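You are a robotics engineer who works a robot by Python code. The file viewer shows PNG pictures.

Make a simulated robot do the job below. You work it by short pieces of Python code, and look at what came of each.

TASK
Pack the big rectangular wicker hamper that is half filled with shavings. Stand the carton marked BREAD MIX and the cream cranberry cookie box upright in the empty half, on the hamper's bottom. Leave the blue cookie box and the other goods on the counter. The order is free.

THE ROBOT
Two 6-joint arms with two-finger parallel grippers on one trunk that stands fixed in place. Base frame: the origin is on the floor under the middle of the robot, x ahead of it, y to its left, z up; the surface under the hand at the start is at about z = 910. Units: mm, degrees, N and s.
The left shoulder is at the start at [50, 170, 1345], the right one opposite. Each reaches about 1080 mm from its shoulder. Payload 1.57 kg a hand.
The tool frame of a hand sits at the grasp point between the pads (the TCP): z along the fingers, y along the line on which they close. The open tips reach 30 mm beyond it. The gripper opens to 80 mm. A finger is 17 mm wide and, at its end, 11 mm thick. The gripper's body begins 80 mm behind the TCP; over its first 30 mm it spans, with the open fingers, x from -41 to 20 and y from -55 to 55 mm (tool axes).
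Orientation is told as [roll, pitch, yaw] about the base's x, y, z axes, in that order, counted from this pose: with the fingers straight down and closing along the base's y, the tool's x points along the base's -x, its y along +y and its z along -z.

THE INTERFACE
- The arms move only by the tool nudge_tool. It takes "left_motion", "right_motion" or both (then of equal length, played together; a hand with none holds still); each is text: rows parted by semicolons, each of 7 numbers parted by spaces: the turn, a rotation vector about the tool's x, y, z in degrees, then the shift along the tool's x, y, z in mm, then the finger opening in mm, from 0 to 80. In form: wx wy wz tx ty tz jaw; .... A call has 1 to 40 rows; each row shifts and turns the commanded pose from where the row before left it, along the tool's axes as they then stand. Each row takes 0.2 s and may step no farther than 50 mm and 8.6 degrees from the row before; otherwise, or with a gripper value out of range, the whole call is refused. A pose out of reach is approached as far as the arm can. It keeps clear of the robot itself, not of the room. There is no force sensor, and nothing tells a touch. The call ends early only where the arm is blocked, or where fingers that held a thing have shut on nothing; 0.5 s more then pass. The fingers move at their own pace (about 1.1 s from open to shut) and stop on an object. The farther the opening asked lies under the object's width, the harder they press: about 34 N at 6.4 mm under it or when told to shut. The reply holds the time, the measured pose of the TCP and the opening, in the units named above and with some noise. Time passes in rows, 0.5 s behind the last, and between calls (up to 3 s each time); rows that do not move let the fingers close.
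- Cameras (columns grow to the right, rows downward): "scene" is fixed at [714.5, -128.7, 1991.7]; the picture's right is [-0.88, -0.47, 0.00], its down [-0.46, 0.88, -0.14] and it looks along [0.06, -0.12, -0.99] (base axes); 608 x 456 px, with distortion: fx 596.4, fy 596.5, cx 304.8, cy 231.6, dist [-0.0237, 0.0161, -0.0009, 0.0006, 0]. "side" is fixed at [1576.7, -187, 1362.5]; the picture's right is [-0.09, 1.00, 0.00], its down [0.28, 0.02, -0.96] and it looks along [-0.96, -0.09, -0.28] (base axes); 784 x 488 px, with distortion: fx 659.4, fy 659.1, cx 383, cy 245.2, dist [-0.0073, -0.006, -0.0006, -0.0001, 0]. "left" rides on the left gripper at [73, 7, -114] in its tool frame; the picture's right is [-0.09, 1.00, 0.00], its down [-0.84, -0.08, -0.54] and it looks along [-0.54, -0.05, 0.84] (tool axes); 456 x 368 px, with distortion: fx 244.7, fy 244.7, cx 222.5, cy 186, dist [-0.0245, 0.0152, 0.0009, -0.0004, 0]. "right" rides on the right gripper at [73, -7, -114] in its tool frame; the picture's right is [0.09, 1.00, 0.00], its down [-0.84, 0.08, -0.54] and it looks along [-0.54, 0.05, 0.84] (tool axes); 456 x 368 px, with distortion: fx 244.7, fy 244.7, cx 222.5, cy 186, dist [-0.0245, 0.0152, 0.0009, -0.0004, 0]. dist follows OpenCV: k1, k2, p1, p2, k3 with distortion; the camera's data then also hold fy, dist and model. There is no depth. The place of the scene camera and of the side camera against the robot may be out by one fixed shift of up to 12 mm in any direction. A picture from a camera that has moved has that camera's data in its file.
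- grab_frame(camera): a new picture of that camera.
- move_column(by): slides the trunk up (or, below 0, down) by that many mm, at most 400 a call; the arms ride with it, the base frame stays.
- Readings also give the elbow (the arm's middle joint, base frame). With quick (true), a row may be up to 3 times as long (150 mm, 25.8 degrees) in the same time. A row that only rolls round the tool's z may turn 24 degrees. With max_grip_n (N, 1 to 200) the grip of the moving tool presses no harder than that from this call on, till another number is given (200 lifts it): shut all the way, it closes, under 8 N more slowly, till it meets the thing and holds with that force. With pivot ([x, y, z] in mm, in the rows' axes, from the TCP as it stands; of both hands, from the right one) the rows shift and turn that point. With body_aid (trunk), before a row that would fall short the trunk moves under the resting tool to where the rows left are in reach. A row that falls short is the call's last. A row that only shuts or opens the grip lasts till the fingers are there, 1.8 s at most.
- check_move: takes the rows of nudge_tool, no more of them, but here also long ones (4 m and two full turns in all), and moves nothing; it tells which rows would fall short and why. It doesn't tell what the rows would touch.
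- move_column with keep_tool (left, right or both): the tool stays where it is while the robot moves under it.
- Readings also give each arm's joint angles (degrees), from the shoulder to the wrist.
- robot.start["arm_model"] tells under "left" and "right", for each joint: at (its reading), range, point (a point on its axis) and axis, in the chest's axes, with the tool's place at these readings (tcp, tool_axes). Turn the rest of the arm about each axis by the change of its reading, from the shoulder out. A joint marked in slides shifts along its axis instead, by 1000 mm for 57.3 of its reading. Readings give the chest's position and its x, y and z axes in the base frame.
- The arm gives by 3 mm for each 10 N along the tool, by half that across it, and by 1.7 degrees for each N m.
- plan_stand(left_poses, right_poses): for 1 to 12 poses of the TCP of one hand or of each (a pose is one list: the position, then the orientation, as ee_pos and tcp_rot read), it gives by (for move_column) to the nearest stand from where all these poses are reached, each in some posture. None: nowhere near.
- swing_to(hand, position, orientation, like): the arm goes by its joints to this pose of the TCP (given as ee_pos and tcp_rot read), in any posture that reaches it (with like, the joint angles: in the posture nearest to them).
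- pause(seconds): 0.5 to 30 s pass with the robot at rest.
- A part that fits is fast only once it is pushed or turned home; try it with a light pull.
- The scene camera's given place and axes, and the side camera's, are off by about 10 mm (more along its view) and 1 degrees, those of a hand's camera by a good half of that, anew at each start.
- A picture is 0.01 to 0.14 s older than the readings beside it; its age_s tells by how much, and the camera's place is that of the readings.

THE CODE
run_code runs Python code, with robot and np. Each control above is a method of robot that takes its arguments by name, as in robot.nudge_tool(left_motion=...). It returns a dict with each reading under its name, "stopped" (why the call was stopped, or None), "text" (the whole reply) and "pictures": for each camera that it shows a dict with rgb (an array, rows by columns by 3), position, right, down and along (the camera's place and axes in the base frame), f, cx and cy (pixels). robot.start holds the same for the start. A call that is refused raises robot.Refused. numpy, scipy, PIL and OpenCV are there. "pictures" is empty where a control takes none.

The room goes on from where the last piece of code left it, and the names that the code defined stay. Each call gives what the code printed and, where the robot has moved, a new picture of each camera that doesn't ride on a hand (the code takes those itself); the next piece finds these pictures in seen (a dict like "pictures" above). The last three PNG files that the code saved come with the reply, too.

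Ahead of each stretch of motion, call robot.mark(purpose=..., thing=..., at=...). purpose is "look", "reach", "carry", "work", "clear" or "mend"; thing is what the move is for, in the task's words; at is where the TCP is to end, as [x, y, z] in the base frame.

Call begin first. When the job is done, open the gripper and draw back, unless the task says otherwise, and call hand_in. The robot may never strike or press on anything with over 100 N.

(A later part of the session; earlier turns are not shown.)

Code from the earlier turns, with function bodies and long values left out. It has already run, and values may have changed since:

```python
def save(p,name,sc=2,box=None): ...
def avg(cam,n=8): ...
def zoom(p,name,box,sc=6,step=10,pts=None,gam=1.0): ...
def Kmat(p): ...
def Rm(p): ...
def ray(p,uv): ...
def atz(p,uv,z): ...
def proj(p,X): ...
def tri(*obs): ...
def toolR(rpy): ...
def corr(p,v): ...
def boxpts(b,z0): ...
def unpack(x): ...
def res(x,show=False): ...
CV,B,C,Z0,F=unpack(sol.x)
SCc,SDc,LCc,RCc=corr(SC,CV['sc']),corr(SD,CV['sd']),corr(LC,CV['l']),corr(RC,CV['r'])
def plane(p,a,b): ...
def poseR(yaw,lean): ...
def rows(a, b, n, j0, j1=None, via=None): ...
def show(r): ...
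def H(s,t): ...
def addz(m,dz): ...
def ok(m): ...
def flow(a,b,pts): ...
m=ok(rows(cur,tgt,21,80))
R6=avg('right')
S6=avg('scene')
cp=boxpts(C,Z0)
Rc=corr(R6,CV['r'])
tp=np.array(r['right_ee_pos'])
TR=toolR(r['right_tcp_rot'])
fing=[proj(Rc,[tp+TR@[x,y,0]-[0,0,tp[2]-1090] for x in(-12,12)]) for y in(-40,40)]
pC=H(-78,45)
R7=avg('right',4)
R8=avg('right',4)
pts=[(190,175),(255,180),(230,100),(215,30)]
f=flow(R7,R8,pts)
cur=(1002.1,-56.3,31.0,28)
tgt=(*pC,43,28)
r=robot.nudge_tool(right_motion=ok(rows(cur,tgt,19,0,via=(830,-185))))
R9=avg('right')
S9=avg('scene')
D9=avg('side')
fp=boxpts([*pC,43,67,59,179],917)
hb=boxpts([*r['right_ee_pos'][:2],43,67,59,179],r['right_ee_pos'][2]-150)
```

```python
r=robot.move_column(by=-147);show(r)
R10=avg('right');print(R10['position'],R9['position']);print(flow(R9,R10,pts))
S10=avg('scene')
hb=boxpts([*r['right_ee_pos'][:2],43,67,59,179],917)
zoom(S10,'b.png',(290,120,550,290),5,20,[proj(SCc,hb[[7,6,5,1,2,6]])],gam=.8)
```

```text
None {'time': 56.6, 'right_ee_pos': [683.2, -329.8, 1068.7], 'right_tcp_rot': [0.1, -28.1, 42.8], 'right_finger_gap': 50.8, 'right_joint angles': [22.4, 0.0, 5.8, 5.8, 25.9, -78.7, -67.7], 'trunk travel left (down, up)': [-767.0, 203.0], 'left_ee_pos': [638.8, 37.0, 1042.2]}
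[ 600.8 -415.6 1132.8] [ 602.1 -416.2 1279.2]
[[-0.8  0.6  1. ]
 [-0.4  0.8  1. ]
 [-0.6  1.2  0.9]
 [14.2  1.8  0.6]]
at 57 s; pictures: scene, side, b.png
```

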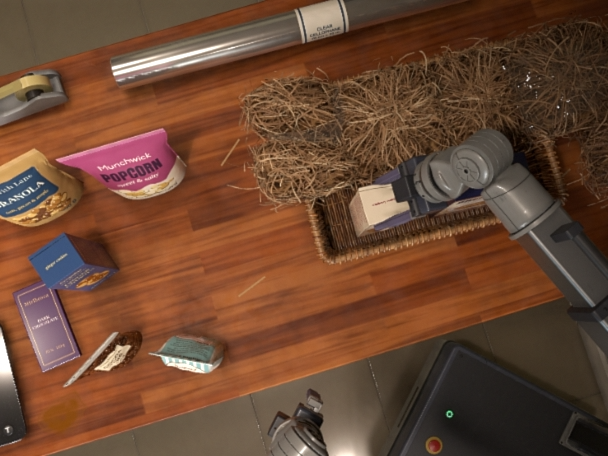

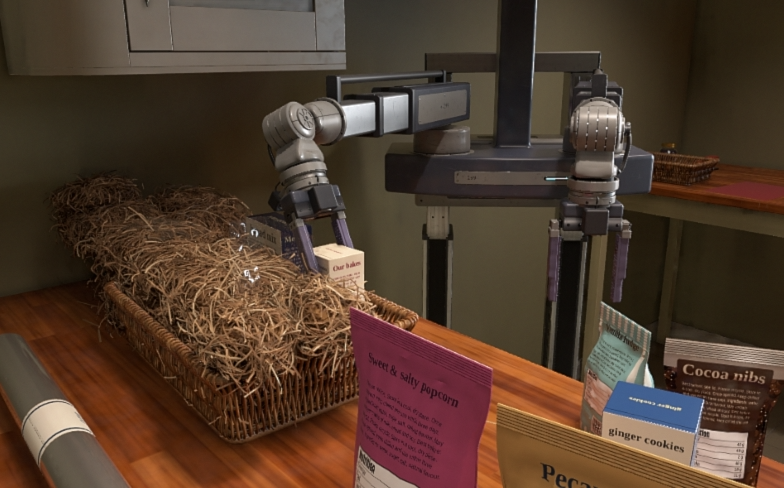

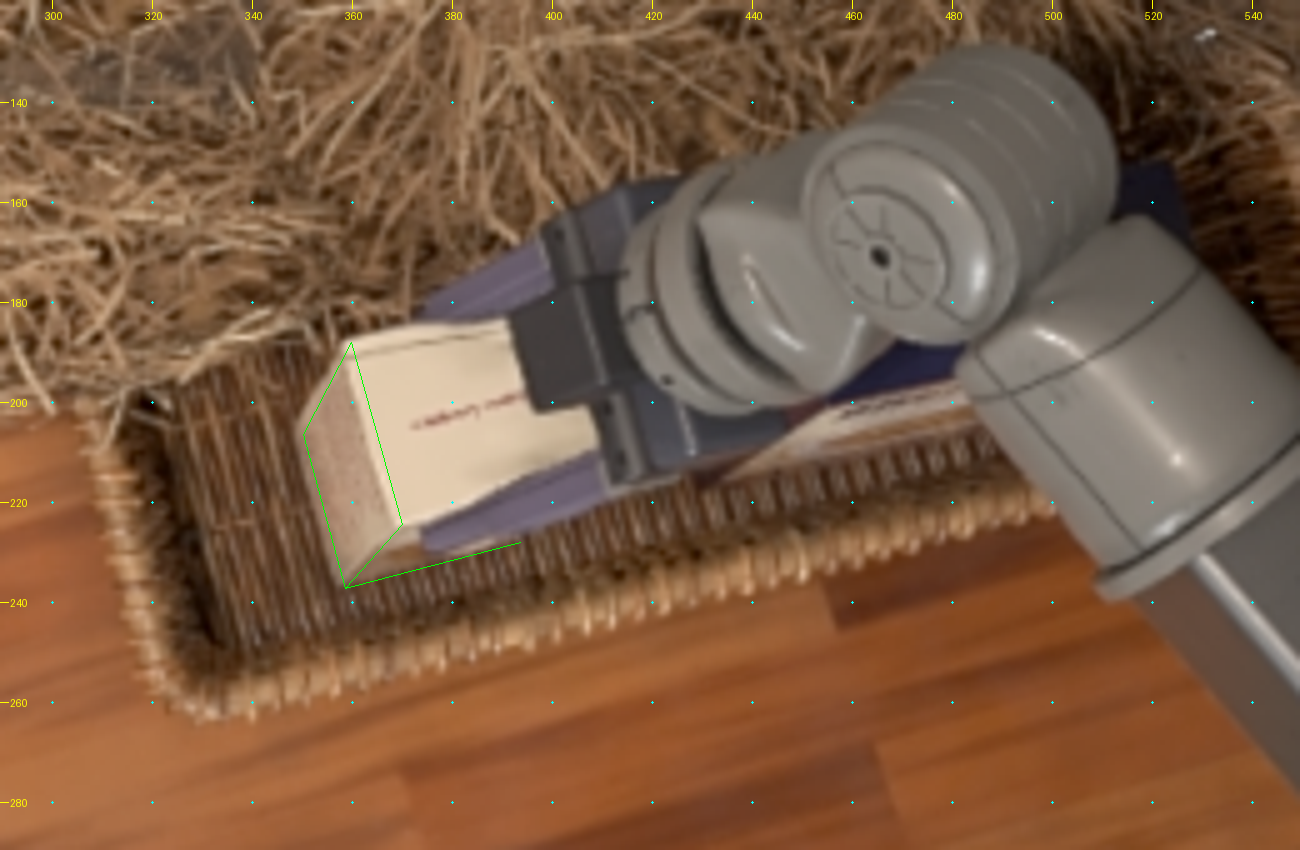

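```python
robot.mark(purpose='clear',thing='cream cranberry cookie box',at=[684,-330,1237])
r=robot.nudge_tool(right_motion="0 0 0 0 0 0 80");show(r)
assert r['right_finger_gap']>72
r=robot.move_column(by=170);show(r)
R11=avg('right');S11=avg('scene');D11=avg('side')
hb=boxpts([684.5,-329.6,42.8,67.7,59.4,179],917);bb=boxpts([564,-440,43.2,122,54,189],917)
zoom(R11,'a.png',(0,0,456,368),2,20)
zoom(S11,'b.png',(290,120,580,290),5,20,[proj(SCc,hb[[7,6,5,1,2,6]]),proj(SCc,bb[[7,6,5,1,2,6]])],gam=.8)
zoom(D11,'c.png',(220,130,420,340),5,20,[proj(SDc,q[i]) for q in (hb,bb) for i in ([0,1,2,6],[1,5])],gam=.7)
```

```text
None {'time': 58.1, 'right_ee_pos': [683.7, -330.4, 1066.6], 'right_tcp_rot': [0.2, -28.0, 42.6], 'right_finger_gap': 79.8, 'right_joint angles': [22.4, 0.0, 5.8, 5.8, 25.8, -78.7, -67.7], 'trunk travel left (down, up)': [-767.0, 203.0], 'left_ee_pos': [640.2, 37.2, 1040.8]}
None {'time': 60.6, 'right_ee_pos': [684.4, -331.1, 1236.7], 'right_tcp_rot': [0.2, -28.0, 42.6], 'right_finger_gap': 79.8, 'right_joint angles': [22.3, 0.0, 5.8, 5.8, 25.8, -78.7, -67.6], 'trunk travel left (down, up)': [-937.0, 33.0], 'left_ee_pos': [640.2, 37.5, 1210.9]}
at 61 s; pictures: scene, side, a.png, b.png, c.png
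```

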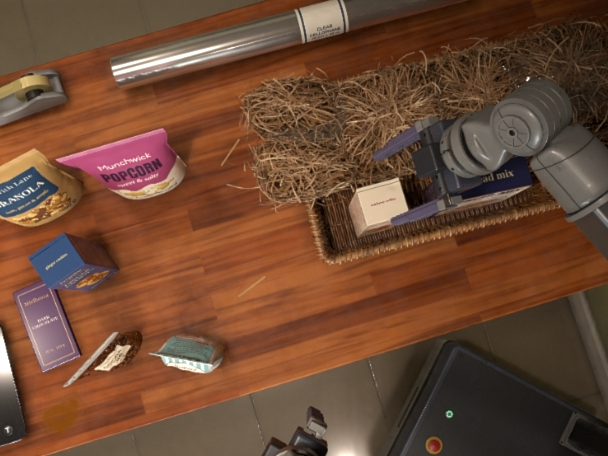

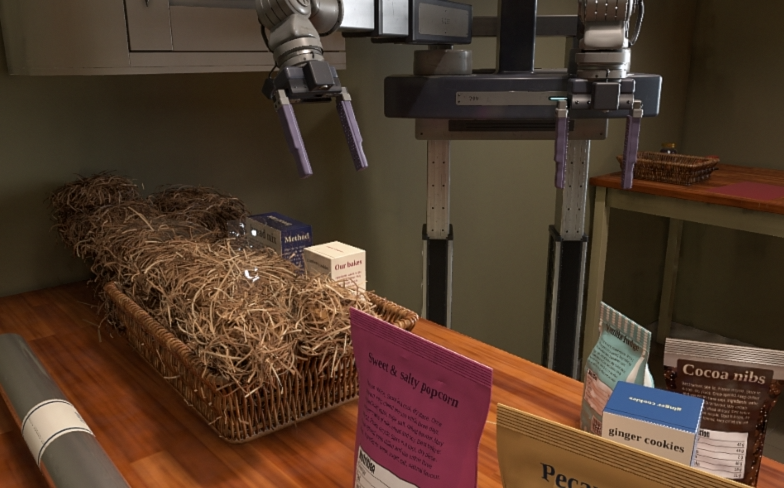

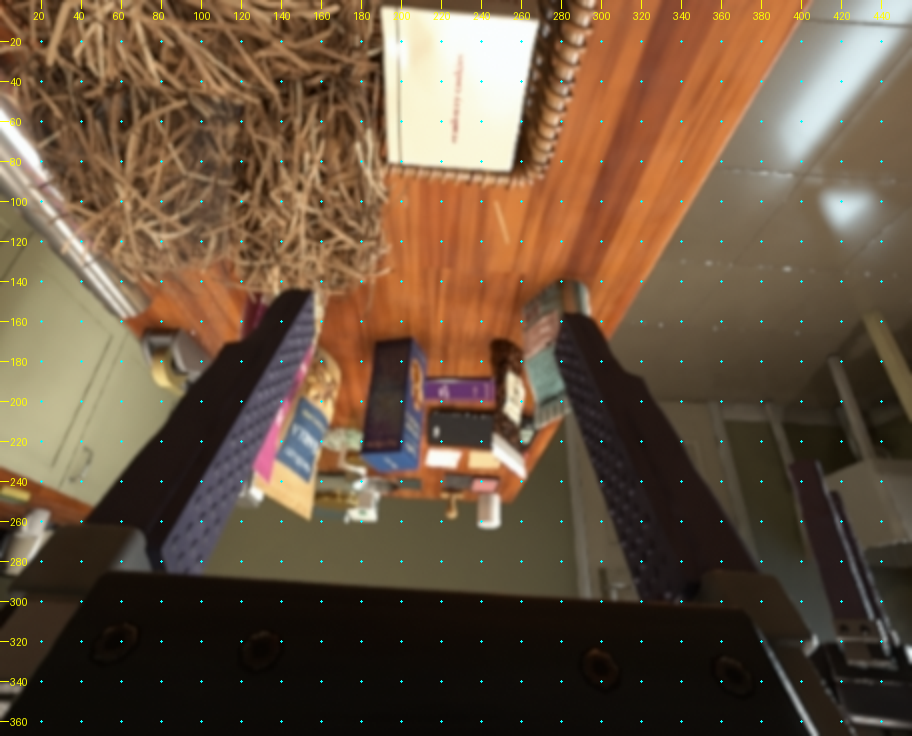

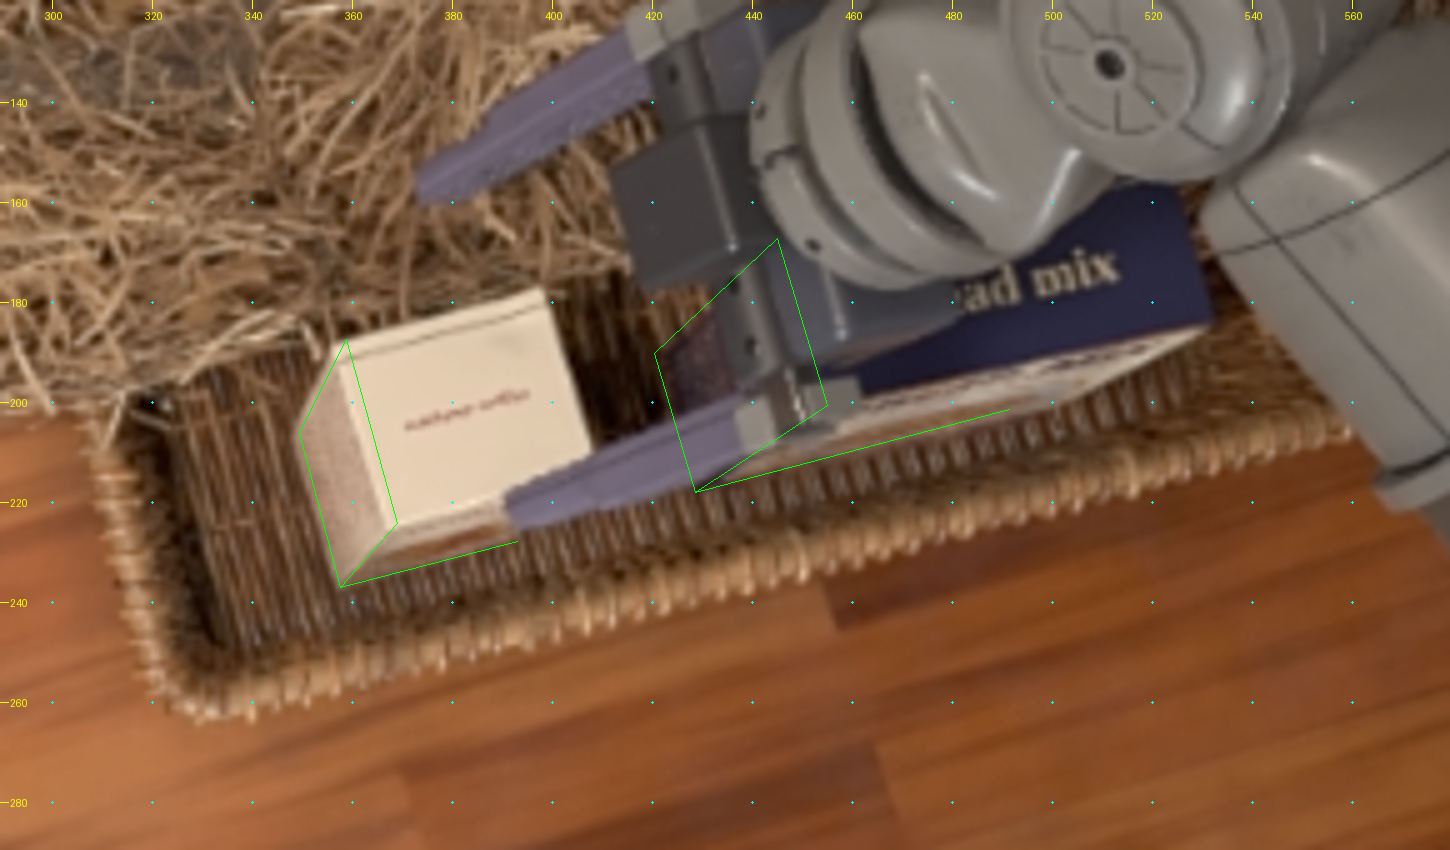

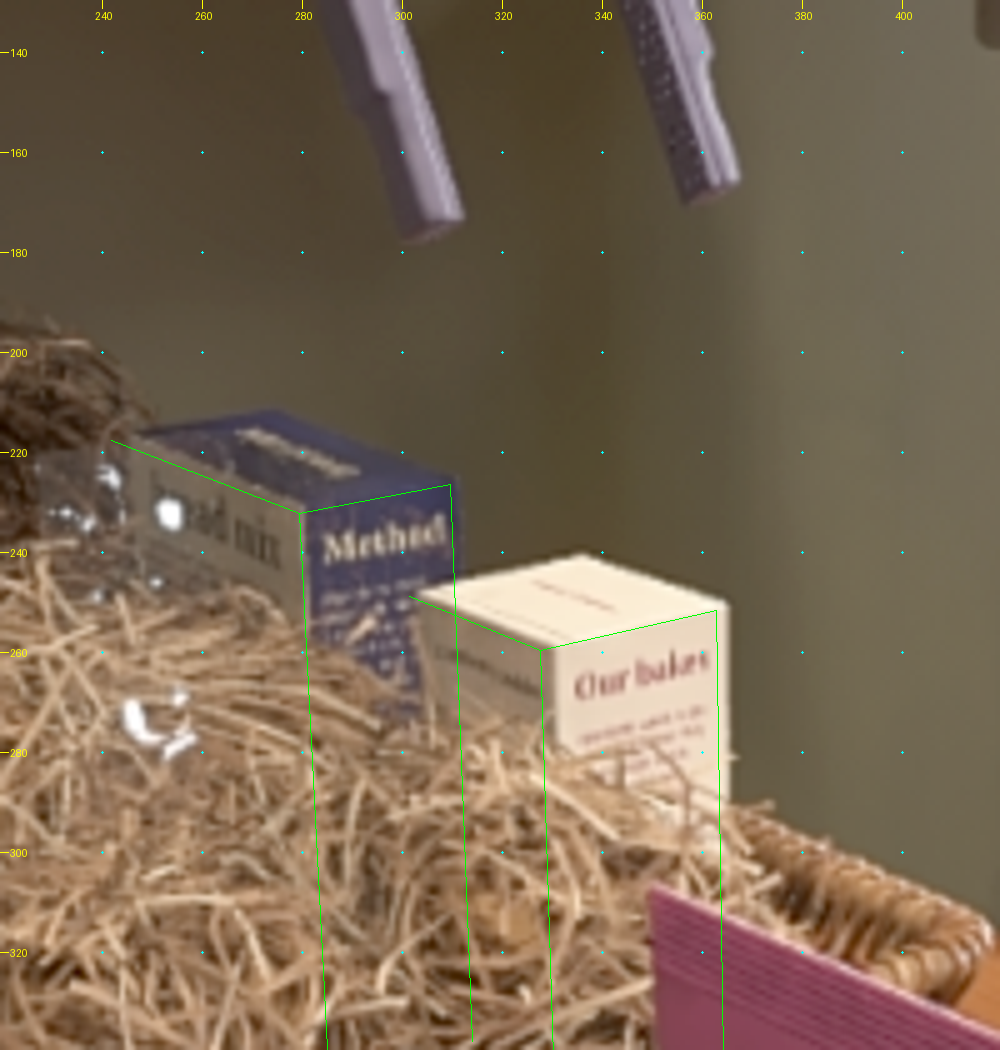

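Request:
hand_in()

```text
Handed in.
```

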